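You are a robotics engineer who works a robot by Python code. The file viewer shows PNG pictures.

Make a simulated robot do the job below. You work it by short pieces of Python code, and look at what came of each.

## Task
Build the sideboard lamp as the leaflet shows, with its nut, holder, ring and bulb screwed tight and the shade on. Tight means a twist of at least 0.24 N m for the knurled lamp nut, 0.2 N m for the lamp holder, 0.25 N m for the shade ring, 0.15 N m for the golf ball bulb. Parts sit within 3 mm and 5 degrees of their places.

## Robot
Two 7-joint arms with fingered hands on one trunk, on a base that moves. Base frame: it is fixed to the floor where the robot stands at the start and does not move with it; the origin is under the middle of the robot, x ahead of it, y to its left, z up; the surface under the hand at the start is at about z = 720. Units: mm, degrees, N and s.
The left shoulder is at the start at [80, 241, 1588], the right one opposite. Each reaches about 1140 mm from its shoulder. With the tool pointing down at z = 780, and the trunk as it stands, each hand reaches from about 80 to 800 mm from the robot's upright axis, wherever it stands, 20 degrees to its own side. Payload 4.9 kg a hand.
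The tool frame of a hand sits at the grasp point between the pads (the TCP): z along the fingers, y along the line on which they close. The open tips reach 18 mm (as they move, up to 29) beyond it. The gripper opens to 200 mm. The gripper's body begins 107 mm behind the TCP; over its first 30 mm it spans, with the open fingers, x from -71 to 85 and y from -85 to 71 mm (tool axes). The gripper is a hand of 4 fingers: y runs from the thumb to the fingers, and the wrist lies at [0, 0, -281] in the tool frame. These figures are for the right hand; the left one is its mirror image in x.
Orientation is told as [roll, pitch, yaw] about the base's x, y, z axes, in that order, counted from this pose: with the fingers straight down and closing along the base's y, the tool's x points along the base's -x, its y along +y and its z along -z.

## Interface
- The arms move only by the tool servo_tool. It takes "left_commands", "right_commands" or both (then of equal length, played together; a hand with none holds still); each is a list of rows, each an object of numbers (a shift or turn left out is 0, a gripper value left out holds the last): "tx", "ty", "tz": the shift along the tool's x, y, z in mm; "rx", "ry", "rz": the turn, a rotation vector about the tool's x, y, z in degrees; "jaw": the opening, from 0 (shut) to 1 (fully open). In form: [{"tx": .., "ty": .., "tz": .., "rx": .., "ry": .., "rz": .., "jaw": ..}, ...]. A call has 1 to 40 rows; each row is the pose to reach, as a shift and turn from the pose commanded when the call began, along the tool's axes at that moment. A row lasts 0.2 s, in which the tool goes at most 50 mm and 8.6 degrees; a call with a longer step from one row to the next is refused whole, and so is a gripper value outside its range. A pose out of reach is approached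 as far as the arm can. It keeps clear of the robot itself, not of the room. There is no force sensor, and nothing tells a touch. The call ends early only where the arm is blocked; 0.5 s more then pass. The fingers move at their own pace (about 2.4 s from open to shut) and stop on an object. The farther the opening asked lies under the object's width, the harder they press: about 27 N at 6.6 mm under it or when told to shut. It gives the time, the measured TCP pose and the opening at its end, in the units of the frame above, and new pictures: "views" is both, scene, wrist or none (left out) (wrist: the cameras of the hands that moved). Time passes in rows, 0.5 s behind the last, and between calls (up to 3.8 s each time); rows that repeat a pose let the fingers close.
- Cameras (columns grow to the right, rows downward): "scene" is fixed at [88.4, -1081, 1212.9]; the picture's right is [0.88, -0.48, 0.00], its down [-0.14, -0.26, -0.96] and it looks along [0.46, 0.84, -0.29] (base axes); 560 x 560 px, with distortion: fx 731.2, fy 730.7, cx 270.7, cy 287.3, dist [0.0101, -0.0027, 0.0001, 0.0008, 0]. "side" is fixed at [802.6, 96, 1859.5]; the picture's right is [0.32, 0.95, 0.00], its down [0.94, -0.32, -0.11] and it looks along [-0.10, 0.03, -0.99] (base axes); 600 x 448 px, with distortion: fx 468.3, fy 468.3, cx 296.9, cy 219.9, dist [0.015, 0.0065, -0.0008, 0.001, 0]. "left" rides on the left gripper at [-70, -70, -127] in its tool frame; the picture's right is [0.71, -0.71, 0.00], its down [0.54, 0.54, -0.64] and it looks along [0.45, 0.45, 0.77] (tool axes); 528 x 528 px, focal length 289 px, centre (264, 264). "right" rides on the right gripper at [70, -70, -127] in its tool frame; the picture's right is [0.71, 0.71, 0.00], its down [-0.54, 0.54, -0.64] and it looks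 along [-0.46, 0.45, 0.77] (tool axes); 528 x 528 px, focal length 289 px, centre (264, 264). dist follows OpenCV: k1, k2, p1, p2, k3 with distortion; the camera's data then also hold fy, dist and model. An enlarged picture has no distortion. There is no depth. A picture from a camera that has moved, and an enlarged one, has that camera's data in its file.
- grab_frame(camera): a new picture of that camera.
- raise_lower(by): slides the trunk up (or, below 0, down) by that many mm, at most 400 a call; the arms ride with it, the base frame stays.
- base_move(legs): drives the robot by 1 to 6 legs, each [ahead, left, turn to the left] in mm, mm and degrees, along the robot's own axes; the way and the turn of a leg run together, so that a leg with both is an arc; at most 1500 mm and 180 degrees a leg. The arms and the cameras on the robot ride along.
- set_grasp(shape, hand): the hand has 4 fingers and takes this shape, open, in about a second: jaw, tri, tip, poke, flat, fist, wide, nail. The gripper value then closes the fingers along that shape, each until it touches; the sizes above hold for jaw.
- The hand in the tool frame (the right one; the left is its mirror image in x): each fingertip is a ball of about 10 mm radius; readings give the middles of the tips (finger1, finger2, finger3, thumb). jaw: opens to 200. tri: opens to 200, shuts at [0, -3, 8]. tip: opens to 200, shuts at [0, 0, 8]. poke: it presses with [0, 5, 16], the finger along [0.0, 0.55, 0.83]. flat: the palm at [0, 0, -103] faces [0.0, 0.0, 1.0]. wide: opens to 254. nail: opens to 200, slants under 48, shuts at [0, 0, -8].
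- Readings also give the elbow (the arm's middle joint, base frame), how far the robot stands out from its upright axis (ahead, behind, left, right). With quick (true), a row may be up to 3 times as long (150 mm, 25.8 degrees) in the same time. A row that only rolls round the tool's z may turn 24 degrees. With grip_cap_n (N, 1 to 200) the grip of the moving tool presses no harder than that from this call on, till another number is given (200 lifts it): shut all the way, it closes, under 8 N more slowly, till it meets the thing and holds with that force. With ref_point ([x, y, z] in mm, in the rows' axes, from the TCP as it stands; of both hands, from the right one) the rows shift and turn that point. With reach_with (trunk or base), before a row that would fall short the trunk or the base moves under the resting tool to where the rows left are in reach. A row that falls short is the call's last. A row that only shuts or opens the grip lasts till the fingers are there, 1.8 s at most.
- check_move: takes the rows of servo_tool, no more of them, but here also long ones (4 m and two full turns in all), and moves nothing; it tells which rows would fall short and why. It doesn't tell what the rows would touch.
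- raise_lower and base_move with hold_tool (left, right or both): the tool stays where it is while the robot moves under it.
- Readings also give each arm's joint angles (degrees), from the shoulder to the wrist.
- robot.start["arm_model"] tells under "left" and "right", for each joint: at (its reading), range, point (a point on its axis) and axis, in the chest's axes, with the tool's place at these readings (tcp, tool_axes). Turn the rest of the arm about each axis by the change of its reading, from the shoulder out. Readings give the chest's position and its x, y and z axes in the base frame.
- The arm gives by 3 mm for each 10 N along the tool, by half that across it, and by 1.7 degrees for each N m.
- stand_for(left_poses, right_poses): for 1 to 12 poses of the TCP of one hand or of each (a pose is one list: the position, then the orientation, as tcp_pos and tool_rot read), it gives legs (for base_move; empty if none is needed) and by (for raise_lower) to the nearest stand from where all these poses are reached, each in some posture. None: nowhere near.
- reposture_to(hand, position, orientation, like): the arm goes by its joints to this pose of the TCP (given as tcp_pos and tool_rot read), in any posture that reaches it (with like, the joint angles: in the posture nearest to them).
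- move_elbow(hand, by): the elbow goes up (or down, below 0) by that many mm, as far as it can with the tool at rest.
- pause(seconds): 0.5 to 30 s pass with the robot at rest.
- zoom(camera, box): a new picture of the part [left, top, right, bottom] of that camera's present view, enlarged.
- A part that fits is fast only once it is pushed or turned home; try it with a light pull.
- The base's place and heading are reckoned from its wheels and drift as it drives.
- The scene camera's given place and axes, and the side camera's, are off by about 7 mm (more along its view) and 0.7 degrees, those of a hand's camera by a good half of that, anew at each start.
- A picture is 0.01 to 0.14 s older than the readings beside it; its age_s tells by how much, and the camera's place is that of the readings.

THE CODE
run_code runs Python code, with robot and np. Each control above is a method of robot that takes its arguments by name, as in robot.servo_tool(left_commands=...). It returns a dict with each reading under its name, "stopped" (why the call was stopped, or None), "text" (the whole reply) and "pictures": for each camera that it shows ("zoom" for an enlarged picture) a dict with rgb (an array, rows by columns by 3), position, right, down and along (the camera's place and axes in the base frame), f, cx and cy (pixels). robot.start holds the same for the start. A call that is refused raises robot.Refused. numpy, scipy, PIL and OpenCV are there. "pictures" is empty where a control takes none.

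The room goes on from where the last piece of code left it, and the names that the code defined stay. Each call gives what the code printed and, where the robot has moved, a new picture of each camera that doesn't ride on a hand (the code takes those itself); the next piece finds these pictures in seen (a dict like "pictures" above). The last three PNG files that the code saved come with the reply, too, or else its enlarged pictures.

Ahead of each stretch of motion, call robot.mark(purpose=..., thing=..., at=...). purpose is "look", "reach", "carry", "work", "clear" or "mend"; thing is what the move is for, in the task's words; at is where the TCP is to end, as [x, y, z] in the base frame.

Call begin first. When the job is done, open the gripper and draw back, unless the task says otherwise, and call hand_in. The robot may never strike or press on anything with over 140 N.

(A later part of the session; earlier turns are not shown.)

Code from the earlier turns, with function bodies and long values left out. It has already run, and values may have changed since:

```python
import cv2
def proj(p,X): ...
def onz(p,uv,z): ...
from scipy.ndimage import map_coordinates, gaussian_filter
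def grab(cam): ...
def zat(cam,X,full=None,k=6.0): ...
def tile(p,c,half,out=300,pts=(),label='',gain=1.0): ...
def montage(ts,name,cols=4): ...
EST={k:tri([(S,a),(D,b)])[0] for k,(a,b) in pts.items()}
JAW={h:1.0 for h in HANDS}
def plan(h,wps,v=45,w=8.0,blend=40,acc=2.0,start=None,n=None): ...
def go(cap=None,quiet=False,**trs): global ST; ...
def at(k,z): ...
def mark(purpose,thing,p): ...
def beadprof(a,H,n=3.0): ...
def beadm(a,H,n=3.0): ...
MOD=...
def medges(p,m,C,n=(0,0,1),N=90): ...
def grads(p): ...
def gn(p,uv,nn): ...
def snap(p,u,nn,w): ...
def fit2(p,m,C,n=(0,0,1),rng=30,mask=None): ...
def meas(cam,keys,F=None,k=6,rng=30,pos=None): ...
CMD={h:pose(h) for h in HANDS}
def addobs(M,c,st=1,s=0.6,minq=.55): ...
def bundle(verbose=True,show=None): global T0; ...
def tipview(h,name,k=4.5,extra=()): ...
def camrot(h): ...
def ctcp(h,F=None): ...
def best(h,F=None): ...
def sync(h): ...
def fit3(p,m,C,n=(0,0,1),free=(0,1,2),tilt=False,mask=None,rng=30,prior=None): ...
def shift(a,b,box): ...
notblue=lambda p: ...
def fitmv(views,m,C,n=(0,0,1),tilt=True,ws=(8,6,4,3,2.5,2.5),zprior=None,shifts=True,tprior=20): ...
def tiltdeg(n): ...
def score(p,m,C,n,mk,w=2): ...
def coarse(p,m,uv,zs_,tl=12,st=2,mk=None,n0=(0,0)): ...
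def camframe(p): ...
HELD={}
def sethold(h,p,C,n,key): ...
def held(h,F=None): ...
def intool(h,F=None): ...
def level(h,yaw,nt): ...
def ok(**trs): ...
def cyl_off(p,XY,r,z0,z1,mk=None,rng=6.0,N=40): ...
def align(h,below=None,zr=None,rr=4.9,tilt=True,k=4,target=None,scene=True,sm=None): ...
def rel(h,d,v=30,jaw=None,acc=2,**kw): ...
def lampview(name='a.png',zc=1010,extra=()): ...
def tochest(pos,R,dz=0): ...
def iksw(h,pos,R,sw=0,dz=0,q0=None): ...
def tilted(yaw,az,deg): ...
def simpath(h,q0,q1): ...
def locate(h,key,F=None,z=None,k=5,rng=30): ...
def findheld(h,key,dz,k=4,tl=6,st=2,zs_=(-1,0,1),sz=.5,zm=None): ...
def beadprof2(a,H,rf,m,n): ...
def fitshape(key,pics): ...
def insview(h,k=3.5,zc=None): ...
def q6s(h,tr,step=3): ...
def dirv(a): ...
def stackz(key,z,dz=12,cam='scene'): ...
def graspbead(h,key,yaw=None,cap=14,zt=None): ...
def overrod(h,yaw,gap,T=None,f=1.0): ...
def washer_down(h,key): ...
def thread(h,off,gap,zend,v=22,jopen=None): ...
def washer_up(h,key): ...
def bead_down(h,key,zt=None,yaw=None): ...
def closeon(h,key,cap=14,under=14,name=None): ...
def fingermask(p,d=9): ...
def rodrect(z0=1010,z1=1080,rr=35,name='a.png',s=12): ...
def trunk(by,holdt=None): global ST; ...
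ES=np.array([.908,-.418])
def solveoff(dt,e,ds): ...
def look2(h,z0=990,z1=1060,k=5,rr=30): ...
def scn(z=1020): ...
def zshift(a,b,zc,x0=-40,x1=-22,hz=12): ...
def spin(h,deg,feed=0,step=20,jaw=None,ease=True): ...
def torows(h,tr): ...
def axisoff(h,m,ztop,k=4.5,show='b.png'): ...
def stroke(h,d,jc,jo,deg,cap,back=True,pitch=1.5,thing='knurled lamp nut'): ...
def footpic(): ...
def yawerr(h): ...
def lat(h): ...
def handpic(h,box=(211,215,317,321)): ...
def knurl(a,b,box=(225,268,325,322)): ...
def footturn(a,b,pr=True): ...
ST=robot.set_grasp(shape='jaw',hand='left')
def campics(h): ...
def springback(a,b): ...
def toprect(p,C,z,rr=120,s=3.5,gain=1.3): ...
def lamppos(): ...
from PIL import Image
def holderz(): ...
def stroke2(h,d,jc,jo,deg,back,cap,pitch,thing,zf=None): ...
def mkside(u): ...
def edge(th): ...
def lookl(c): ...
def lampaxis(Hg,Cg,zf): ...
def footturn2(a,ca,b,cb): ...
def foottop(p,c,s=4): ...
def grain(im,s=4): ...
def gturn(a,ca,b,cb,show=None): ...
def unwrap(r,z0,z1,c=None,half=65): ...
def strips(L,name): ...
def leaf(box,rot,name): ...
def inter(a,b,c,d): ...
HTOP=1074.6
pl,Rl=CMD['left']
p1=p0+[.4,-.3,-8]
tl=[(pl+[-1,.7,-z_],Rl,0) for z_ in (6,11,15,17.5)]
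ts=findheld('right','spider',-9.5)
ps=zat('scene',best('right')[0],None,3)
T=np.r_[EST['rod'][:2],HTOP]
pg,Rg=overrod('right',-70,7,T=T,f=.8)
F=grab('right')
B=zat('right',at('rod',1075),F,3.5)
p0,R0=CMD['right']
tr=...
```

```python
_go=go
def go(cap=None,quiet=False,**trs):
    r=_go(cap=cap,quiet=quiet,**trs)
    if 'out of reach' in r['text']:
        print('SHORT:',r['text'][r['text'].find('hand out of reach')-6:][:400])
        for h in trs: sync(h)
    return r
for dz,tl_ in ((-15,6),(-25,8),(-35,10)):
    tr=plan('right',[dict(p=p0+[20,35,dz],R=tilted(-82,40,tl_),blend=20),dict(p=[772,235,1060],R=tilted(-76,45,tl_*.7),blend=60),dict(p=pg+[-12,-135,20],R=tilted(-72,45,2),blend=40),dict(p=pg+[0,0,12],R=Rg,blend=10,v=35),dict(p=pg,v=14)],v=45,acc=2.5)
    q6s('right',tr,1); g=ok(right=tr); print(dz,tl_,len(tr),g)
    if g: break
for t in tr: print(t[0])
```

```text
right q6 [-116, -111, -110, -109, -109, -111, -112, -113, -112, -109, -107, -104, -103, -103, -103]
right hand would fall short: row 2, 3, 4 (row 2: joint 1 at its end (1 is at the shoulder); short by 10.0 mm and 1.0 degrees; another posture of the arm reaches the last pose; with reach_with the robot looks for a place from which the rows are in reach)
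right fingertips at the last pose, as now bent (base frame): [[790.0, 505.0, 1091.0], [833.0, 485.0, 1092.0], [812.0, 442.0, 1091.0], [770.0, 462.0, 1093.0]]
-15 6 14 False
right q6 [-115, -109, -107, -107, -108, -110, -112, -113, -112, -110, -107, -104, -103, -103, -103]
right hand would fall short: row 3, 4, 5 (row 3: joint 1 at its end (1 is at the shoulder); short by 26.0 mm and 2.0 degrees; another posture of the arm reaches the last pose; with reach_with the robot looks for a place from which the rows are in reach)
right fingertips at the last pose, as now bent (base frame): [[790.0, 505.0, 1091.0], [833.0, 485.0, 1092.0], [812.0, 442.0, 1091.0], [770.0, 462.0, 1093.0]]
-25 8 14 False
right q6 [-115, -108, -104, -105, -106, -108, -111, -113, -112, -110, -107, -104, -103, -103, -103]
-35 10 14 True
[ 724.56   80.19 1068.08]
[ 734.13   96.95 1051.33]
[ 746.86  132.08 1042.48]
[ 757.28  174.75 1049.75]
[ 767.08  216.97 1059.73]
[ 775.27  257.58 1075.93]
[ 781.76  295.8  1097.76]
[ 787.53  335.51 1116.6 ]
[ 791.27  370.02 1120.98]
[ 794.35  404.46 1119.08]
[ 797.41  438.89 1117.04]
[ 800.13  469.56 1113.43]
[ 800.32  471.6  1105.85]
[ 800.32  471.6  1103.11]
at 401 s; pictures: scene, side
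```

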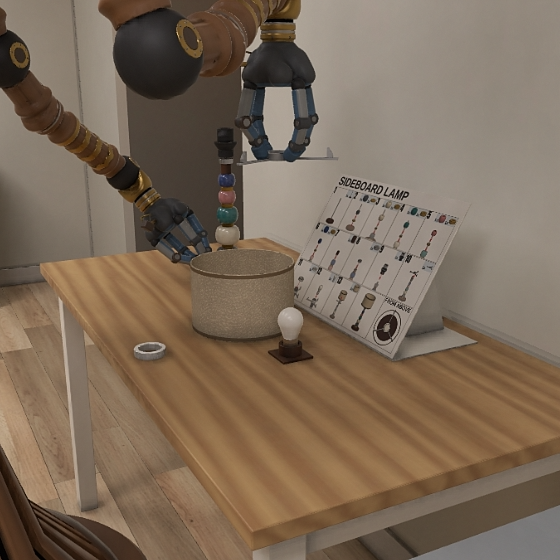

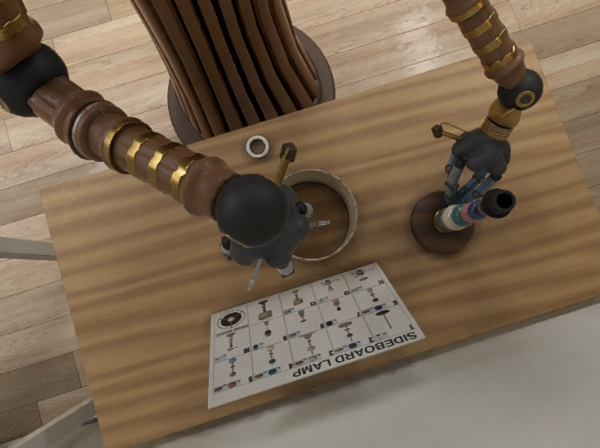

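```python
pg2=pg+[-.8,-1.5,3]
tr=plan('right',[dict(p=p0+[20,35,-38],R=tilted(-82,40,10),blend=20),dict(p=[772,235,1060],R=tilted(-76,45,7),blend=60),dict(p=pg2+[-12,-135,20],R=tilted(-72,45,2),blend=40),dict(p=pg2+[0,0,12],R=Rg,blend=10,v=35),dict(p=pg2,v=14)],v=42,acc=2.5)
if ok(right=tr):
    mark('carry','spider',pg2); go(right=tr); print(ST['right_fingertips'])
    rodrect(1030,1125,55,'a.png',8)
    F=grab('right'); B=zat('right',at('rod',1075),F,3.5); tile(B,(264,264),264,800,[],'',1.5).save('b.png'); print(held('right'))
```

```text
t 407.2 rows 15 chest [164.0, 144.5, 1647.5]
right [ 800.8  473.4 1104.4] [-0.6, 0.1, -70.4] err [ 1.28  3.3  -1.71] [ 0.17 -0.03 -0.4 ] w 49.5 q [-56.0, 49.3, 51.5, 61.6, -36.4, -96.4, 8.1]
[[34.1, 0.9, 8.1], [-0.2, 34.4, 7.4], [-33.1, 0.5, 7.7], [0.0, -32.8, 6.5]]
(array([ 799.94,  473.23, 1092.68]), array([-0., -0.,  1.]))
at 407 s; pictures: scene, side, a.png, b.png
```

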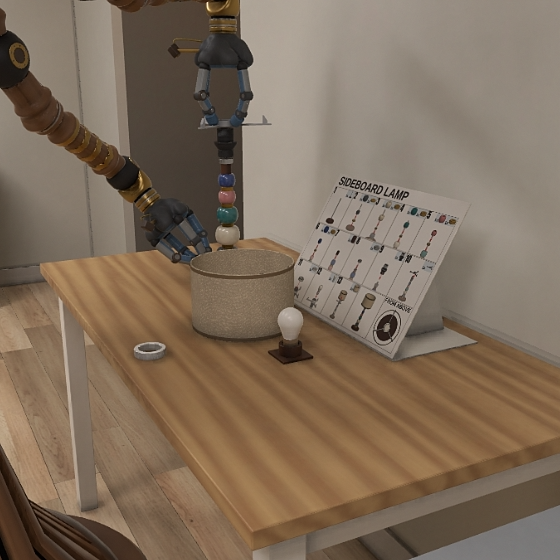

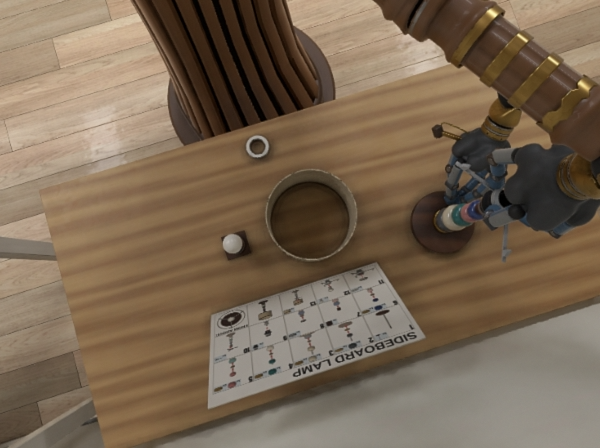

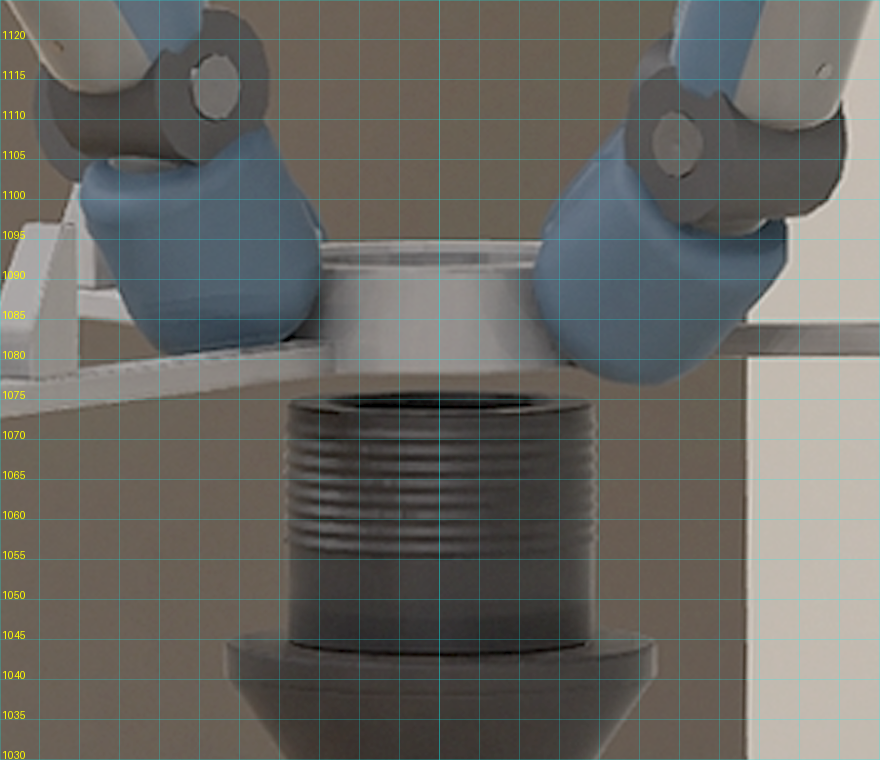

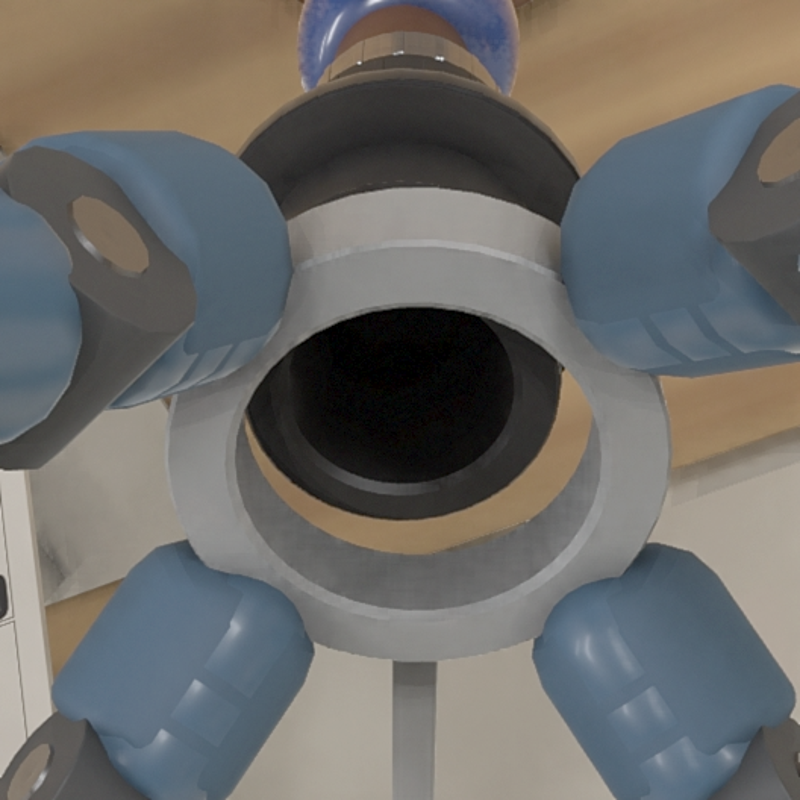

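```python
def overholder(h,ztop_part,hole=19.3):
    """offset of the held ring-shaped part from the holder's top, both seen in one hand picture; ztop_part from the scene"""
    key=HELD[h]['key']; m=MOD[key]; F=grab(h); C,n=held(h,F); B=zat(h,C-n*8,F,4); mk=fingermask(B)
    C2,n2,sh,qs,ts=fitmv([(B,mk,False)],m,C,n,ws=(6,4,3,2.5),zprior=(C[2],.1)); zt=C2[2]-(ztop_part-1074.8)
    def vis(u):
        a=np.array([onz(B,x,C2[2]) for x in u]); b=np.array([onz(B,x,C2[2]-m['H']) for x in u])
        return (np.linalg.norm(a[:,:2]-C2[:2],axis=1)<hole)&(np.linalg.norm(b[:,:2]-(C2-n2*m['H'])[:2],axis=1)<hole)
    mh={'prof':None,'circ':[(18.8,0),(13.6,-1.3)],'H':30,'R':19}; g=np.r_[EST['rod'][:2],zt]
    uv,u,q,d=fit2(B,mh,g,rng=30,mask=vis); X=onz(B,uv,zt); M=C2-n2*m['H']
    ts.append(tile(B,u.mean(0),170,480,[(u[vis(u)],'red')],'',2.2)); montage(ts,'b.png',2)
    print('part',C2,'tilt',tiltdeg(n2),qs,'holder',X,round(q,2),'offset',(M-X)[:2],'along ES %.2f'%np.dot((M-X)[:2],ES)); return (M-X)[:2]
off=overholder('right',1093.0)
```

```text
part [ 800.43  472.92 1091.64] tilt [-0.02  0.33] [0.83] holder [ 800.66  470.46 1073.44] 0.95 offset [-0.23  2.39] along ES -1.21
at 407 s; pictures: b.png
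```

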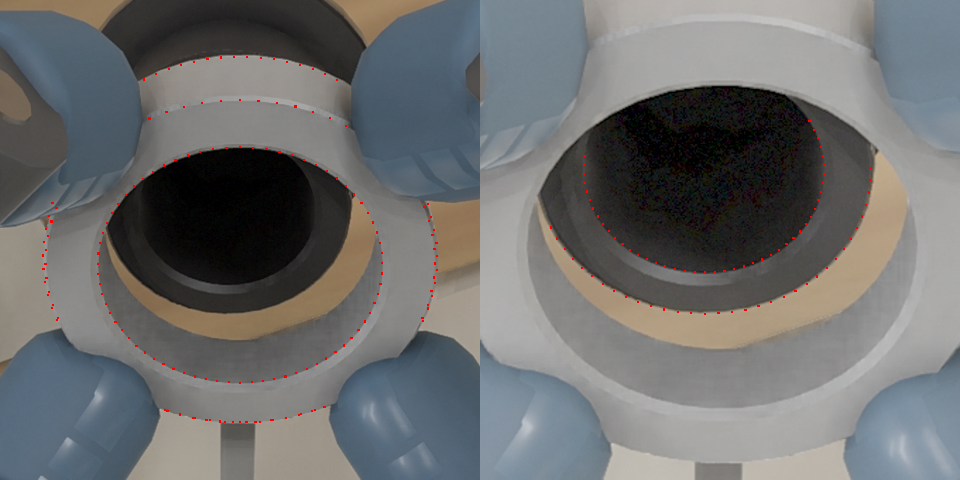

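```python
p0,R0=CMD['right']; j=JAW['right']; d=np.array([.45,-2.5,0])
tr=[(p0+d*f_+[0,0,-z_],R0,j) for f_,z_ in zip((.7,1,1,1),(1.5,4,7.5,12))]
mark('carry','spider',p0+d+[0,0,-36]); go(right=tr); print(best('right')[0]-CMD['right'][0])
rodrect(1030,1125,55,'a.png',8)
F=grab('right'); B=zat('right',at('rod',1075),F,3.5); tile(B,(264,264),264,800,[],'',1.5).save('b.png')
```

```text
t 408.4 rows 4 chest [162.5, 143.2, 1650.0]
right [ 800.7  469.7 1090.7] [-0.6, 0.1, -70.4] err [ 0.73  2.1  -3.41] [ 0.17 -0.03 -0.4 ] w 49.5 q [-56.1, 49.1, 53.0, 60.6, -37.0, -94.7, 7.7]
[ 0.38  2.24 -3.5 ]
at 408 s; pictures: scene, side, a.png, b.png
```

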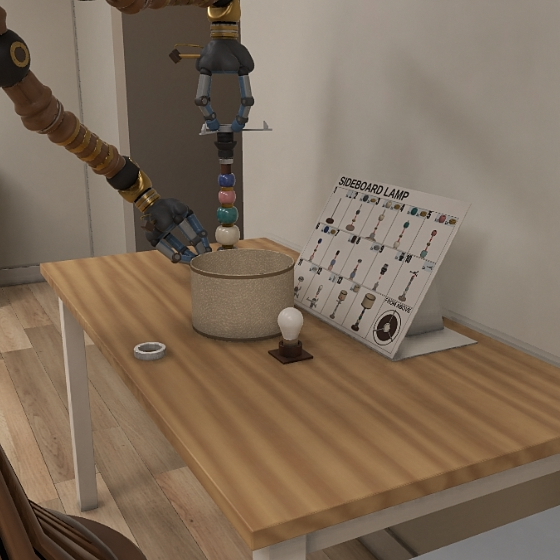

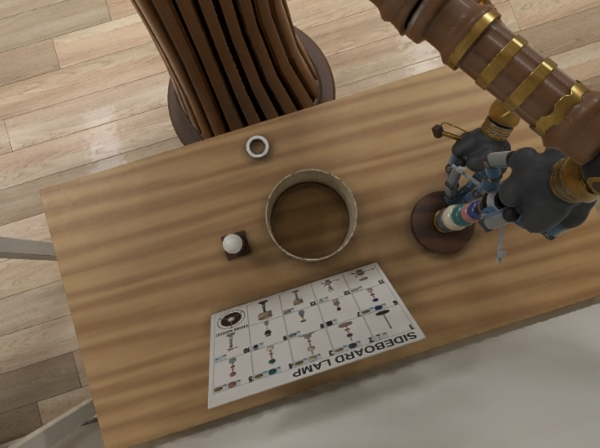

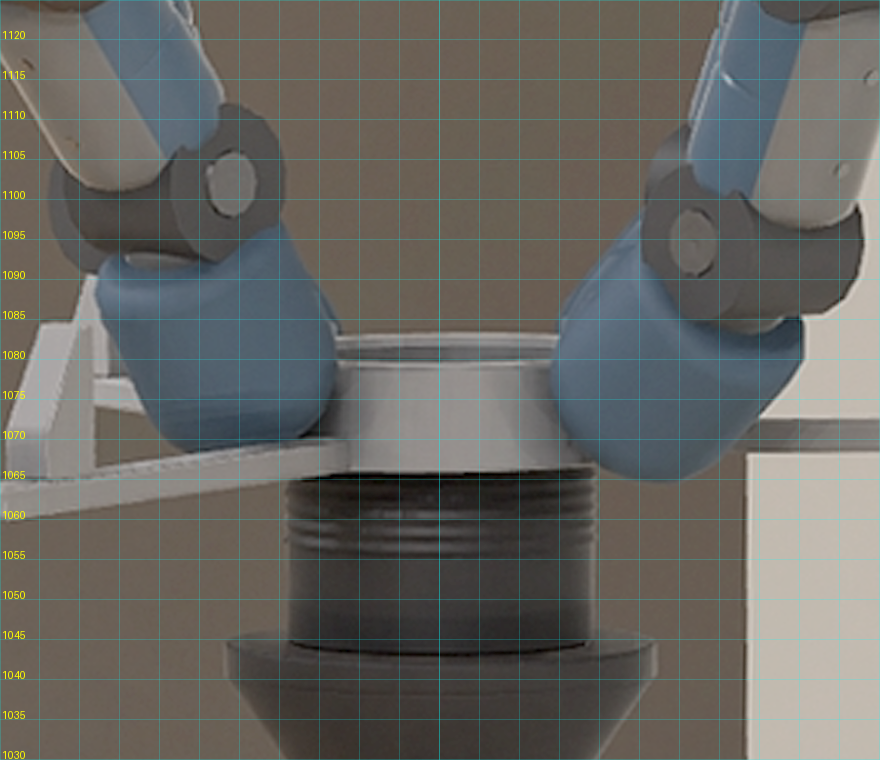

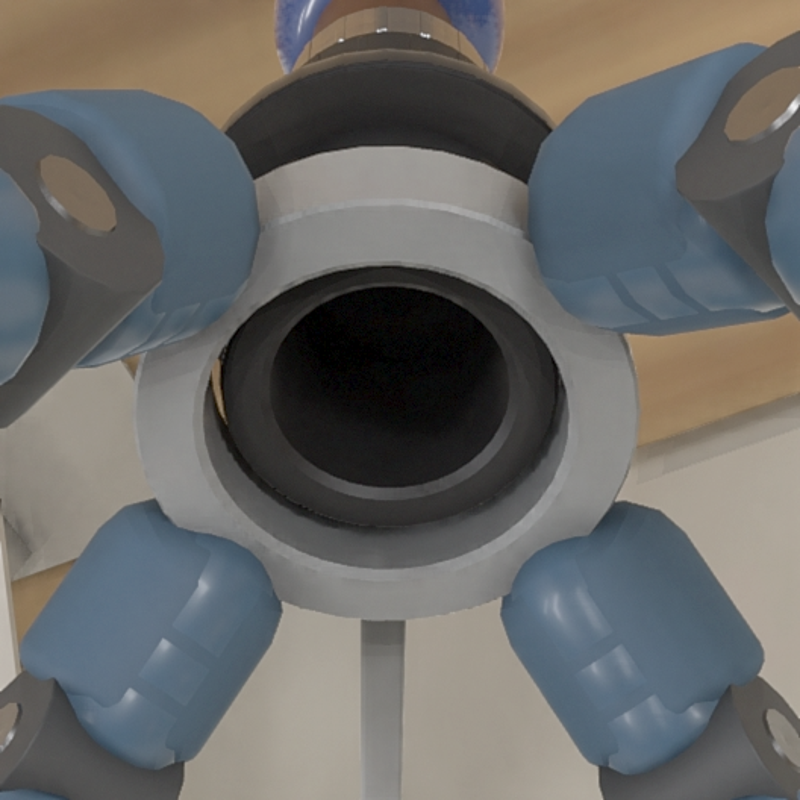

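```python
p0,R0=CMD['right']; j=JAW['right']
tr=[(p0+[-.2,.3,-z_],R0,j) for z_ in (6,14,20,23,24.3)]
mark('carry','spider',tr[-1][0]); go(right=tr); print(best('right')[0]-CMD['right'][0])
rodrect(1020,1115,55,'a.png',8)
```

```text
t 409.7 rows 5 chest [162.4, 143.1, 1650.1]
right [ 799.6  470.4 1067.7] [-0.7, 0.1, -70.4] err [-0.17  2.5  -2.11] [ 0.14  0.06 -0.4 ] w 49.4 q [-55.3, 48.5, 52.9, 57.7, -36.5, -92.1, 8.7]
[-0.53  3.23 -2.04]
at 410 s; pictures: scene, side, a.png
```

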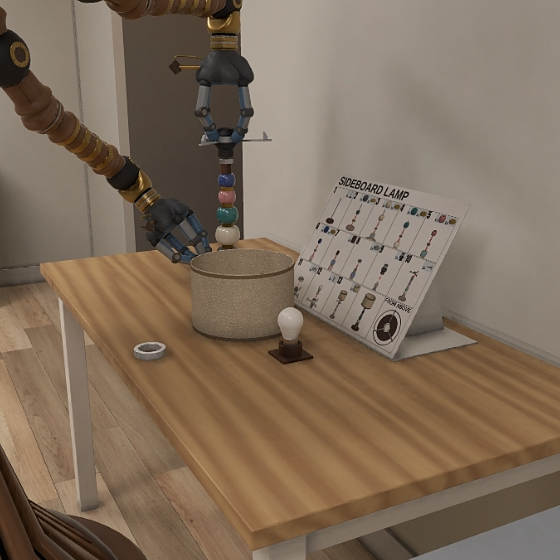

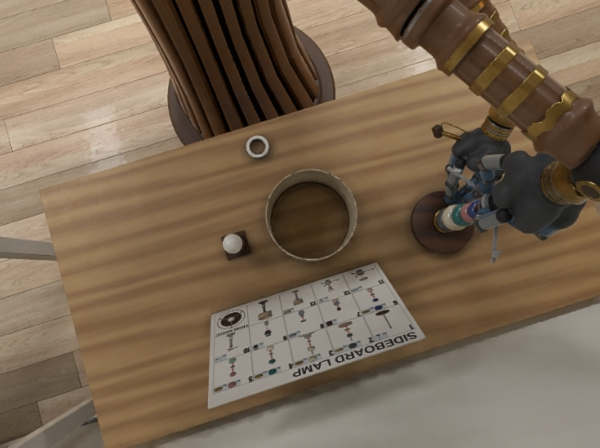

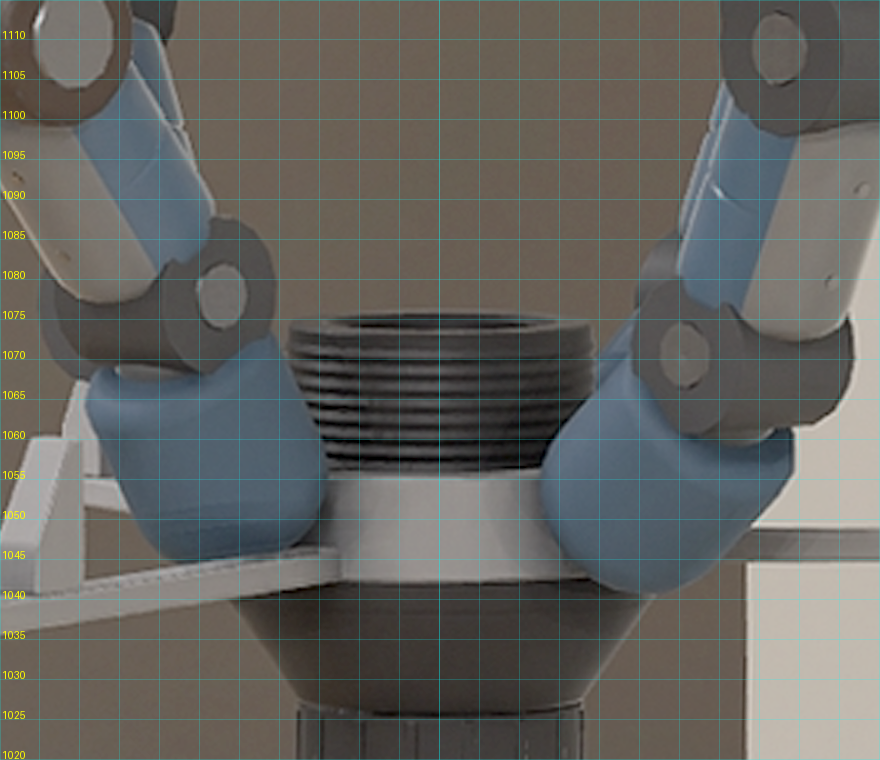

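```python
p0,R0=CMD['right']; pr=np.r_[EST['ring'][:2],782]
st=(p0+[0,0,1.5],R0,.33)
def toring():
    return [st]+plan('right',[dict(p=p0+[0,0,48],jaw=.37,blend=14,v=28),dict(p=p0+[-55,-150,28],R=tilted(-45,40,6),blend=50),dict(p=[610,185,955],R=tilted(-8,25,8),blend=80),dict(p=pr+[8,3,75],R=tilted(16,0,2),blend=40),dict(p=pr,yaw=20,v=28)],v=46,start=st)
tr=toring()
for t in tr: print(t[0])
q6s('right',tr,1); print(len(tr),ok(right=tr))
```

```text
[ 799.77  467.9  1071.31]
[ 799.77  467.9  1077.99]
[ 799.77  467.9  1098.03]
[ 793.45  450.68 1115.51]
[ 778.1   408.82 1109.93]
[ 762.76  366.96 1104.35]
[ 744.75  327.3  1094.02]
[ 721.55  295.26 1073.1 ]
[ 696.05  269.86 1046.19]
[ 670.51  244.67 1019.12]
[644.81 219.6  992.11]
[617.54 195.7  965.58]
[588.43 173.27 939.72]
[557.57 152.39 914.61]
[525.67 132.5  890.  ]
[495.32 113.72 862.96]
[481.84 105.82 835.44]
[477.68 103.91 808.55]
[475.55 103.11 788.64]
[474.84 102.85 782.  ]
right q6 [-99, -99, -102, -106, -108, -110, -110, -108, -106, -103, -99, -94, -91, -89, -86, -83, -80, -77, -74, -74, -74]
20 True
at 410 s; pictures: scene, side
```

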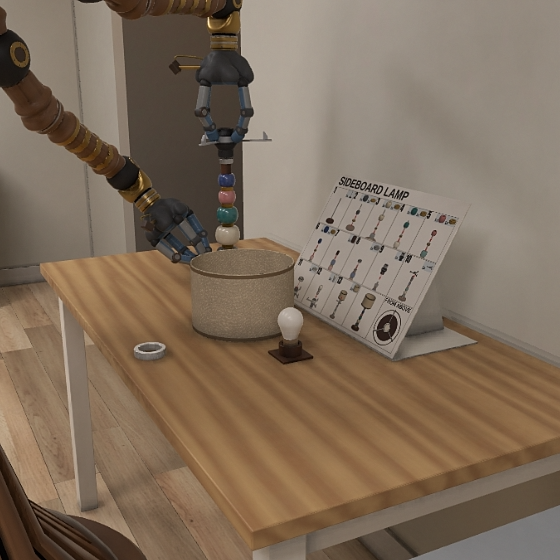

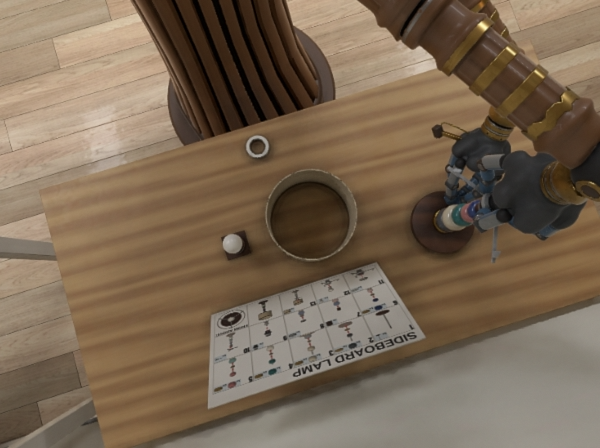

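```python
tr=[(p0,R0,.33)]+plan('right',[dict(p=p0+[0,0,58],jaw=.37,blend=14,v=28),dict(p=p0+[-55,-150,42],R=tilted(-45,40,8),blend=50),dict(p=[610,185,960],R=tilted(-8,25,8),blend=80),dict(p=pr+[8,3,75],R=tilted(16,0,2),blend=40),dict(p=pr,yaw=20,v=28)],v=46,start=(p0,R0,.33))
if ok(right=tr):
    mark('clear','spider',p0+[0,0,58]); go(quiet=True,right=tr[:1]); 
    mark('reach','shade ring',pr); go(right=tr[1:])
    X,dxy,q,obs=locate('right','ring'); print(X,dxy,q,best('right')[0])
    F=grab('right'); B=zat('right',EST['ring'],F,3.5); uv,u,q,d=fit2(B,MOD['ring'],X,rng=20,mask=fingermask(B)); tile(B,(264,264),264,800,[(u,'red')],'',1.0).save('b.png')
    rodrect(1020,1115,120,'a.png',5)
```

```text
t 416.2 rows 20 chest [161.0, 141.4, 1646.9]
right [474.9 105.9 779.1] [0.2, 0.2, 19.5] err [ 0.06  3.05 -2.9 ] [ 0.12  0.26 -0.5 ] w 72.6 q [-87.3, -29.7, 27.0, 96.2, 14.1, -69.6, -35.6]
[476.99 103.03 728.97] [ 2.81 -2.17] 0.8256232675984132 [474.46 105.48 779.46]
at 416 s; pictures: scene, side, b.png, a.png
```

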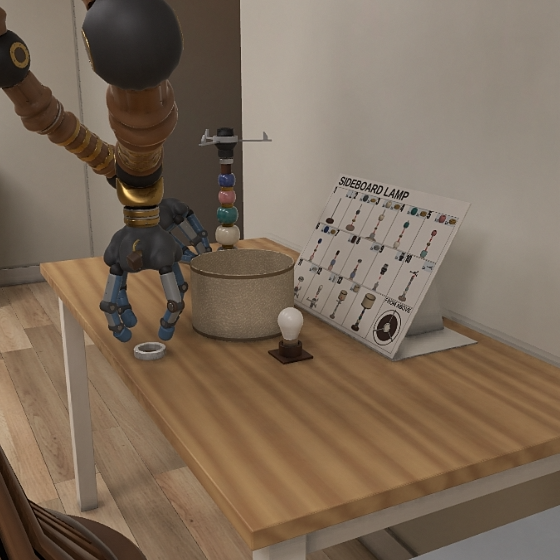

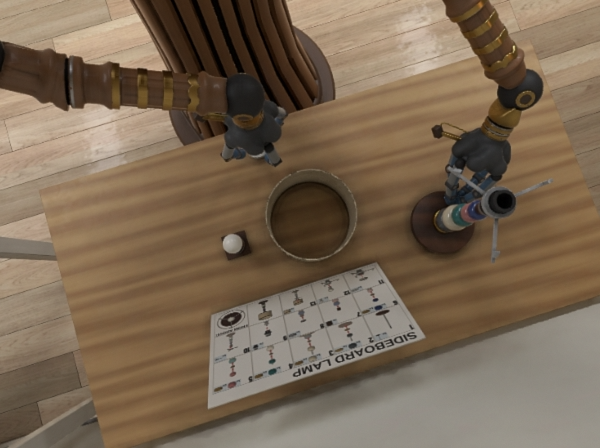

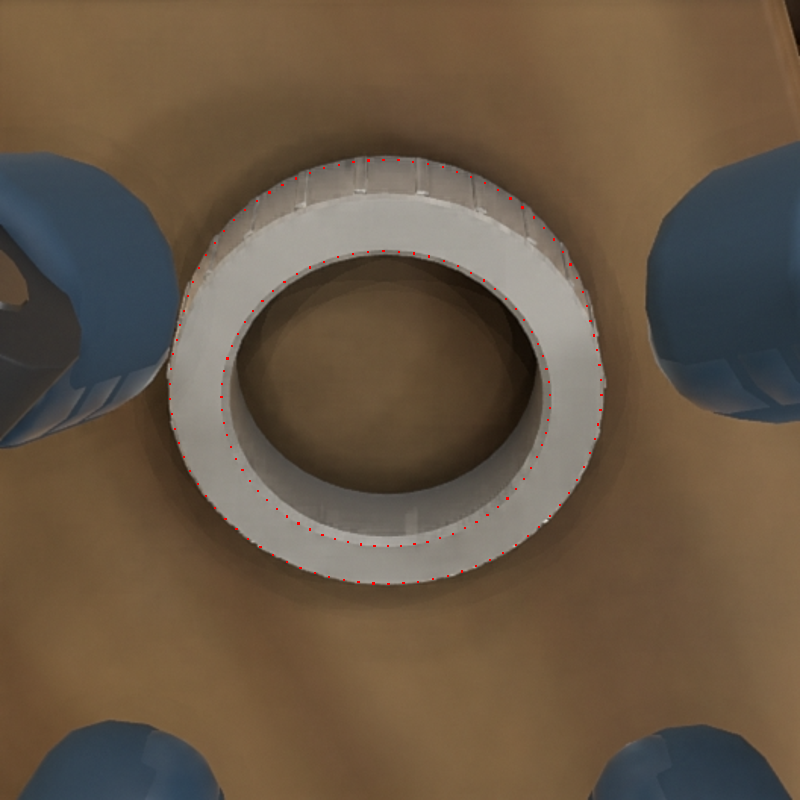

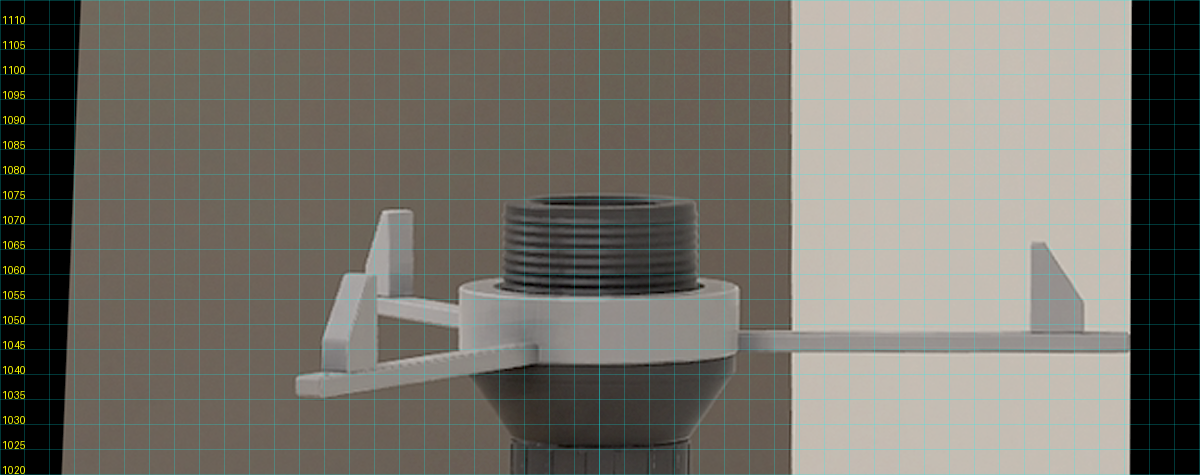

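```python
p0,R0=CMD['right']; p1=np.r_[p0[:2]+dxy,741.5]
tr=plan('right',[dict(p=np.r_[p1[:2],762],blend=8),dict(p=p1,jaw=.35)],v=13,acc=1.5)
mark('reach','shade ring',p1); go(right=tr)
X,d2,q,obs=locate('right','ring'); print(X,d2,q,best('right')[0])
R0=CMD['right'][1]; p1=p1+np.r_[d2*(np.linalg.norm(d2)>.7),0]
go(cap=12,right=([(p1,R0,.35)] if np.linalg.norm(d2)>.7 else [])+[(p1,R0,.21)]*2); print(ST['right_fingertips'])
mark('carry','shade ring',p1+[0,0,35]); go(right=[(p1+[0,0,z_],R0,.21) for z_ in (4,12,22,35)]); print(ST['right_fingertips'])
ts=findheld('right','ring',-9.2); montage(ts,'a.png',2)
```

```text
t 417.5 rows 5 chest [160.3, 139.7, 1648.0]
right [475.7 103.9 739.9] [0.1, 0.2, 19.5] err [-1.96  3.22 -1.6 ] [ 0.03  0.22 -0.5 ] w 71.1 q [-88.5, -27.4, 27.8, 88.6, 14.0, -64.5, -36.8]
[475.68 103.1  728.97] [ 0.79 -0.76] 0.7892164893745718 [475.21 103.88 739.51]
t 418.6 rows 3 chest [160.3, 139.6, 1647.9]
right [476.9 103.  739.9] [0.1, 0.2, 19.5] err [-1.55  3.09 -1.6 ] [ 0.03  0.22 -0.5 ] w 50.5 q [-88.4, -27.4, 27.9, 88.6, 13.9, -64.5, -36.9]
[[35.1, 0.4, 8.0], [-0.5, 35.5, 7.2], [-34.8, 0.3, 7.7], [-0.1, -33.9, 8.4]]
t 419.9 rows 4 chest [160.4, 139.5, 1648.2]
right [476.7 100.8 772.4] [0.1, 0.2, 19.5] err [-1.75  0.89 -4.1 ] [ 0.03  0.22 -0.5 ] w 51.3 q [-88.4, -29.9, 27.8, 95.1, 14.6, -68.5, -35.6]
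[[34.5, -0.1, 7.8], [0.3, 35.2, 6.9], [-33.8, 0.5, 8.3], [0.1, -33.3, 6.6]]
right ring top in tool [-0.78  0.62  8.53] tilt [-0.41  0.34] [0.82]
  scene shift mm [-2.42  1.36] 0.71
at 420 s; pictures: scene, side, a.png
```

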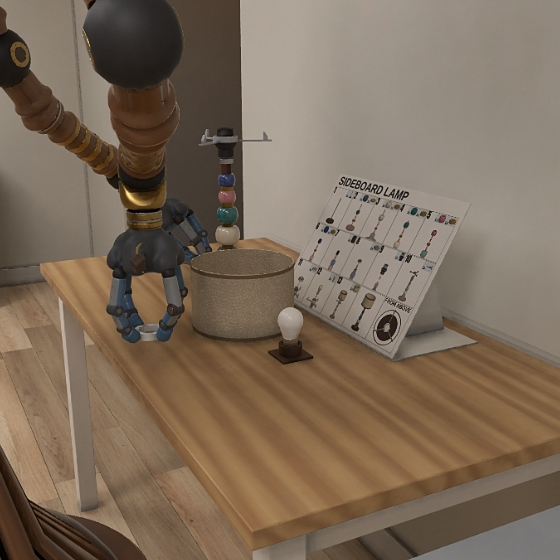

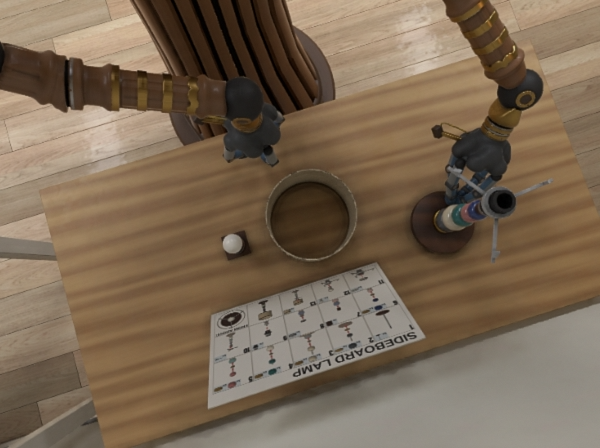

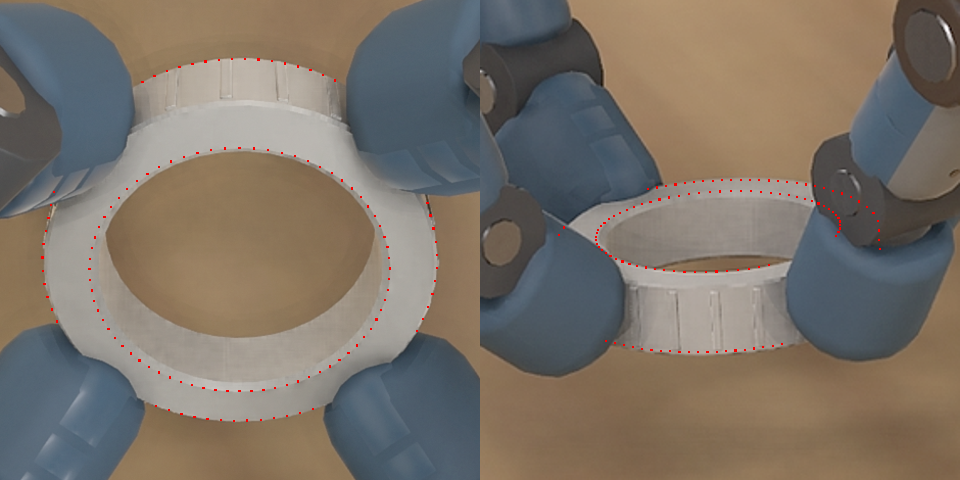

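```python
pg,Rg=overrod('right',105,7,T=T,f=.7); pg2=pg-[.3,2.2,-2.5]; print(pg2)
p0,R0=CMD['right']
tr=plan('right',[dict(p=p0+[8,3,85],R=tilted(28,0,2),blend=40),dict(p=[610,185,962],R=tilted(58,25,8),blend=80),dict(p=pg2+[-55,-150,8],R=tilted(88,40,8),blend=50),dict(p=pg2+[0,0,14],R=Rg,blend=10,v=38),dict(p=pg2,v=14)],v=44,acc=2.5)
for t in tr[-9:]: print(t[0])
q6s('right',tr,2)
if ok(right=tr):
    mark('carry','shade ring',pg2); go(right=tr); print(ST['right_fingertips'])
    rodrect(1030,1125,55,'a.png',8)
    print(held('right'))
```

```text
[ 800.84  467.77 1105.13]
[ 703.42  276.31 1065.93]
[ 727.78  301.14 1092.45]
[ 748.79  332.56 1109.58]
[ 763.78  366.7  1115.08]
[ 776.79  402.18 1116.5 ]
[ 789.8   437.66 1117.92]
[ 800.46  466.72 1115.99]
[ 800.84  467.77 1107.9 ]
[ 800.84  467.77 1105.13]
right q6 [-74, -82, -88, -94, -101, -107, -110, -109, -104, -103, -103]
t 424.8 rows 19 chest [163.9, 144.4, 1646.7]
right [ 800.5  468.9 1099.4] [0.5, -0.2, 104.9] err [-0.34  1.13 -5.73] [-0.15  0.23 -0.1 ] w 50.4 q [-52.0, 45.5, 41.2, 62.6, -27.9, -98.9, -163.6]
[[34.6, -0.7, 6.3], [0.3, 34.0, 6.7], [-32.9, 0.4, 6.3], [0.4, -32.4, 7.2]]
(array([ 801.25,  469.15, 1092.35]), array([0., 0., 1.]))
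at 425 s; pictures: scene, side, a.png
```

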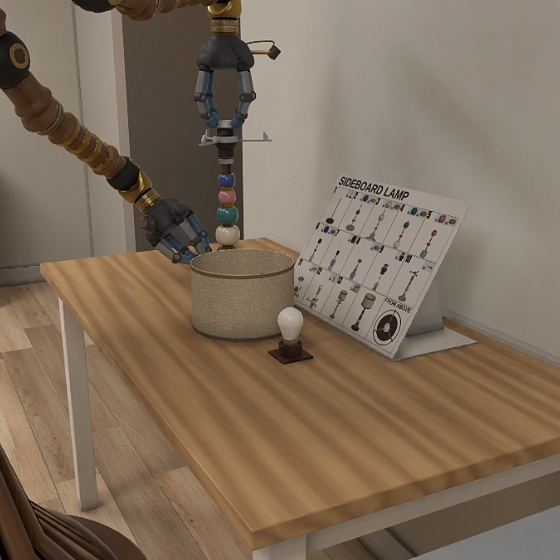

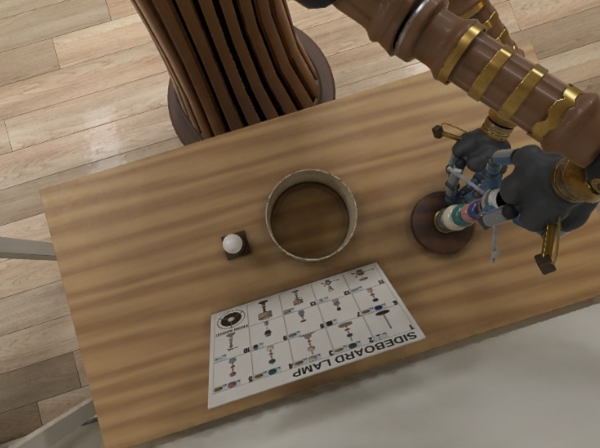

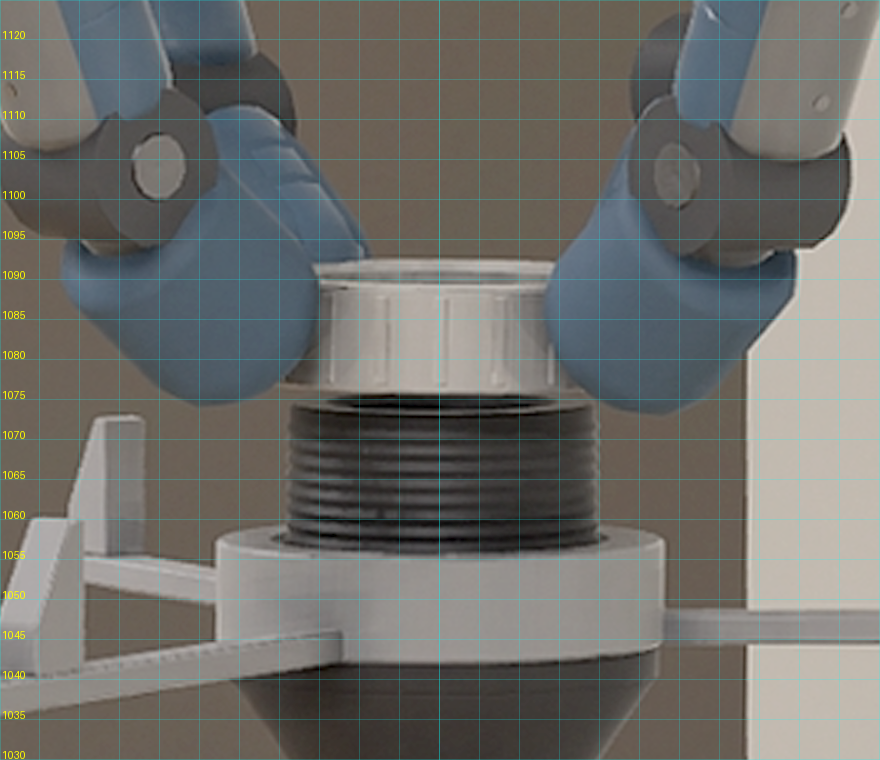

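```python
MOD['ring']={'prof':[(27.5,0),(28,-.5),(28,-12.6),(27.5,-13.1)],'circ':[(27.5,0),(20.2,-1)],'H':13.1,'R':28}
off=overholder('right',1091.1,hole=19.2)
```

```text
part [ 801.32  470.02 1092.15] tilt [ 0.41 -0.04] [0.94] holder [ 801.04  471.64 1075.85] 0.98 offset [ 0.18 -1.6 ] along ES 0.84
at 425 s; pictures: b.png
```

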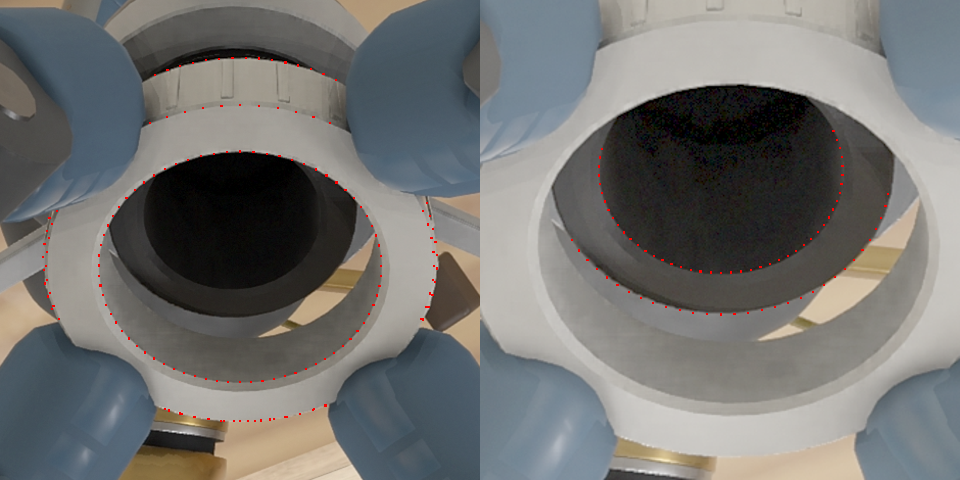

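```python
p0,R0=CMD['right']; j=JAW['right']; d=np.r_[-off,0]
tr=[(p0+d*f_+[0,0,-z_],R0,j) for f_,z_ in zip((.8,1,1,1),(.7,2.8,6,9.5))]
mark('carry','shade ring',tr[-1][0]); go(right=tr); print(best('right')[0]-CMD['right'][0])
rodrect(1030,1125,55,'a.png',8)
F=grab('right'); B=zat('right',at('rod',1075),F,3.5); tile(B,(264,264),264,800,[],'',1.2).save('b.png')
```

```text
t 425.9 rows 4 chest [164.0, 144.5, 1646.7]
right [ 802.1  471.6 1091. ] [0.6, -0.2, 104.9] err [ 1.44  2.22 -4.63] [-0.18  0.33 -0.1 ] w 50.5 q [-51.7, 45.5, 41.0, 61.0, -27.7, -97.7, -163.0]
[ 1.14  2.01 -5.28]
at 426 s; pictures: scene, side, a.png, b.png
```

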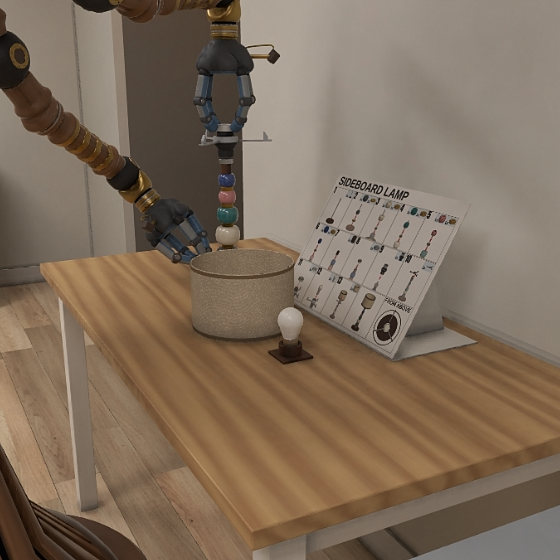

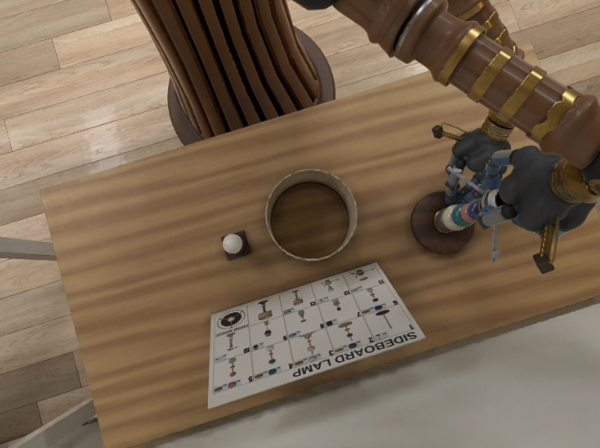

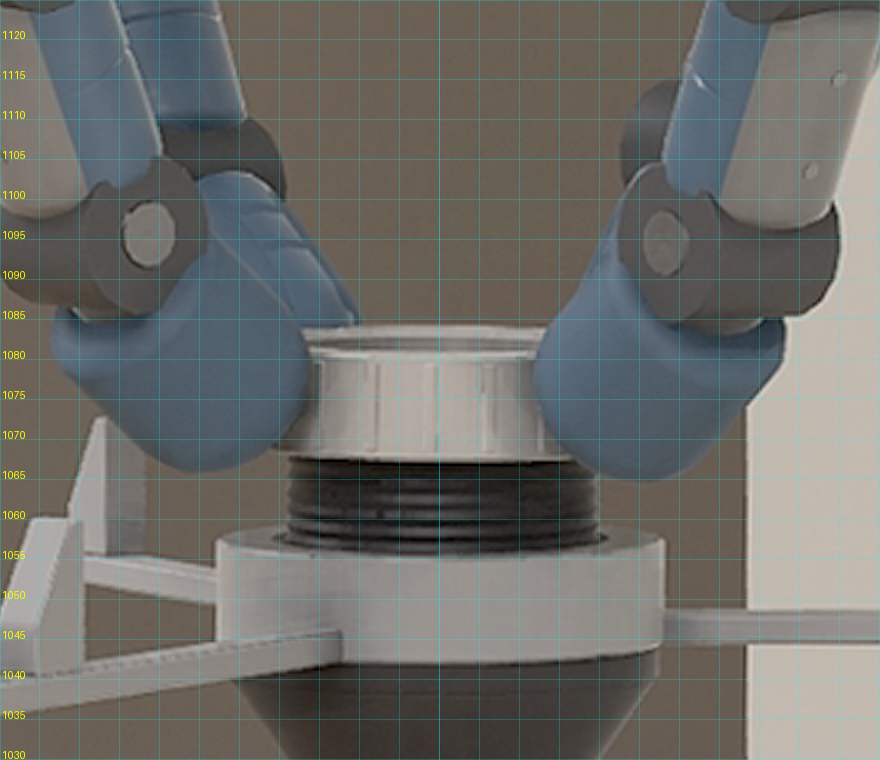

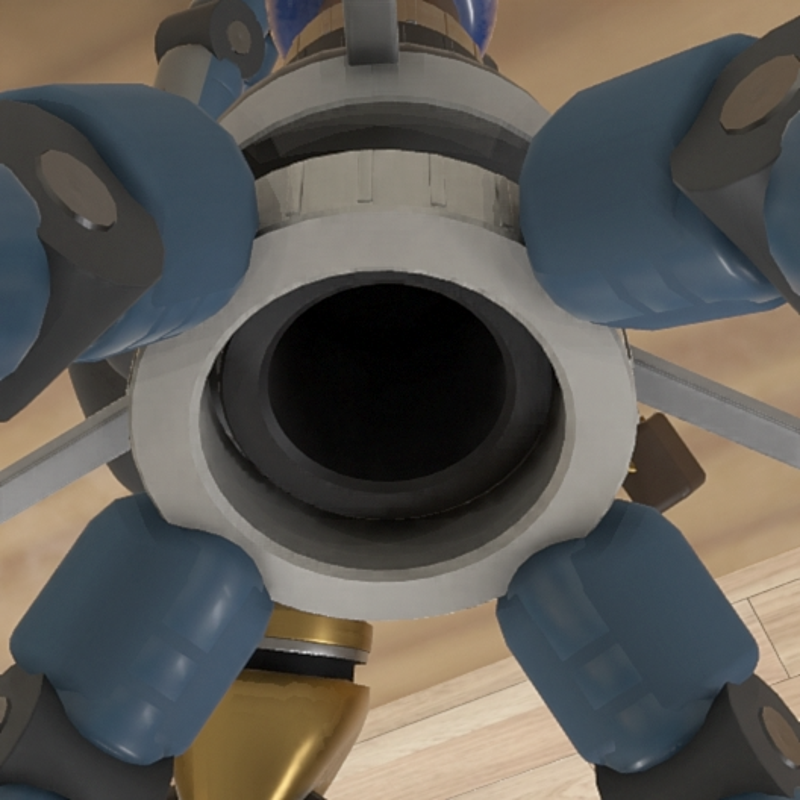

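```python
def ringgap(z0=1054,z1=1072,half=12):
    s=unwrap(28,z0,z1,half=half); ps=zat('scene',at('rod',1062),None,6); c=EST['rod'][:2]; d=ps['position'][:2]-c; a0=np.arctan2(d[1],d[0]); zz=np.arange(1050,1085,.05); g=cv2.GaussianBlur(ps['rgb'].astype(np.float32).mean(2),(0,0),.7); pr=0
    for a in a0+np.radians(np.arange(-half,half+1,1.)):
        uv=proj(ps,np.c_[np.tile(c+28*np.array([np.cos(a),np.sin(a)]),(len(zz),1)),zz]).astype(np.float32); pr=pr+cv2.remap(g,uv[None,:,0],uv[None,:,1],cv2.INTER_LINEAR)[0]
    dv=np.gradient(gaussian_filter(pr,3)); return round(float(zz[dv.argmin()]),2),round(float(zz[dv.argmax()]),2)
print('hub top, ring bottom',ringgap())
p0,R0=CMD['right']; j=JAW['right']
tr=[(p0+[0,0,-z_],R0,j) for z_ in (2.5,5,6)]
mark('work','shade ring',tr[-1][0]); go(right=tr); print(best('right')[0]-CMD['right'][0]); print(ringgap())
rodrect(1030,1125,55,'a.png',8)
```

```text
hub top, ring bottom (1083.2, 1069.7)
t 426.9 rows 3 chest [163.9, 144.4, 1646.7]
right [ 802.   470.  1085.4] [0.3, -0.2, 104.9] err [ 1.34  0.62 -4.23] [-0.1   0.04 -0.1 ] w 50.1 q [-51.5, 45.3, 40.9, 60.5, -27.6, -97.0, -162.9]
[ 1.05  1.6  -3.85]
(1077.35, 1064.05)
at 427 s; pictures: scene, side, a.png
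```

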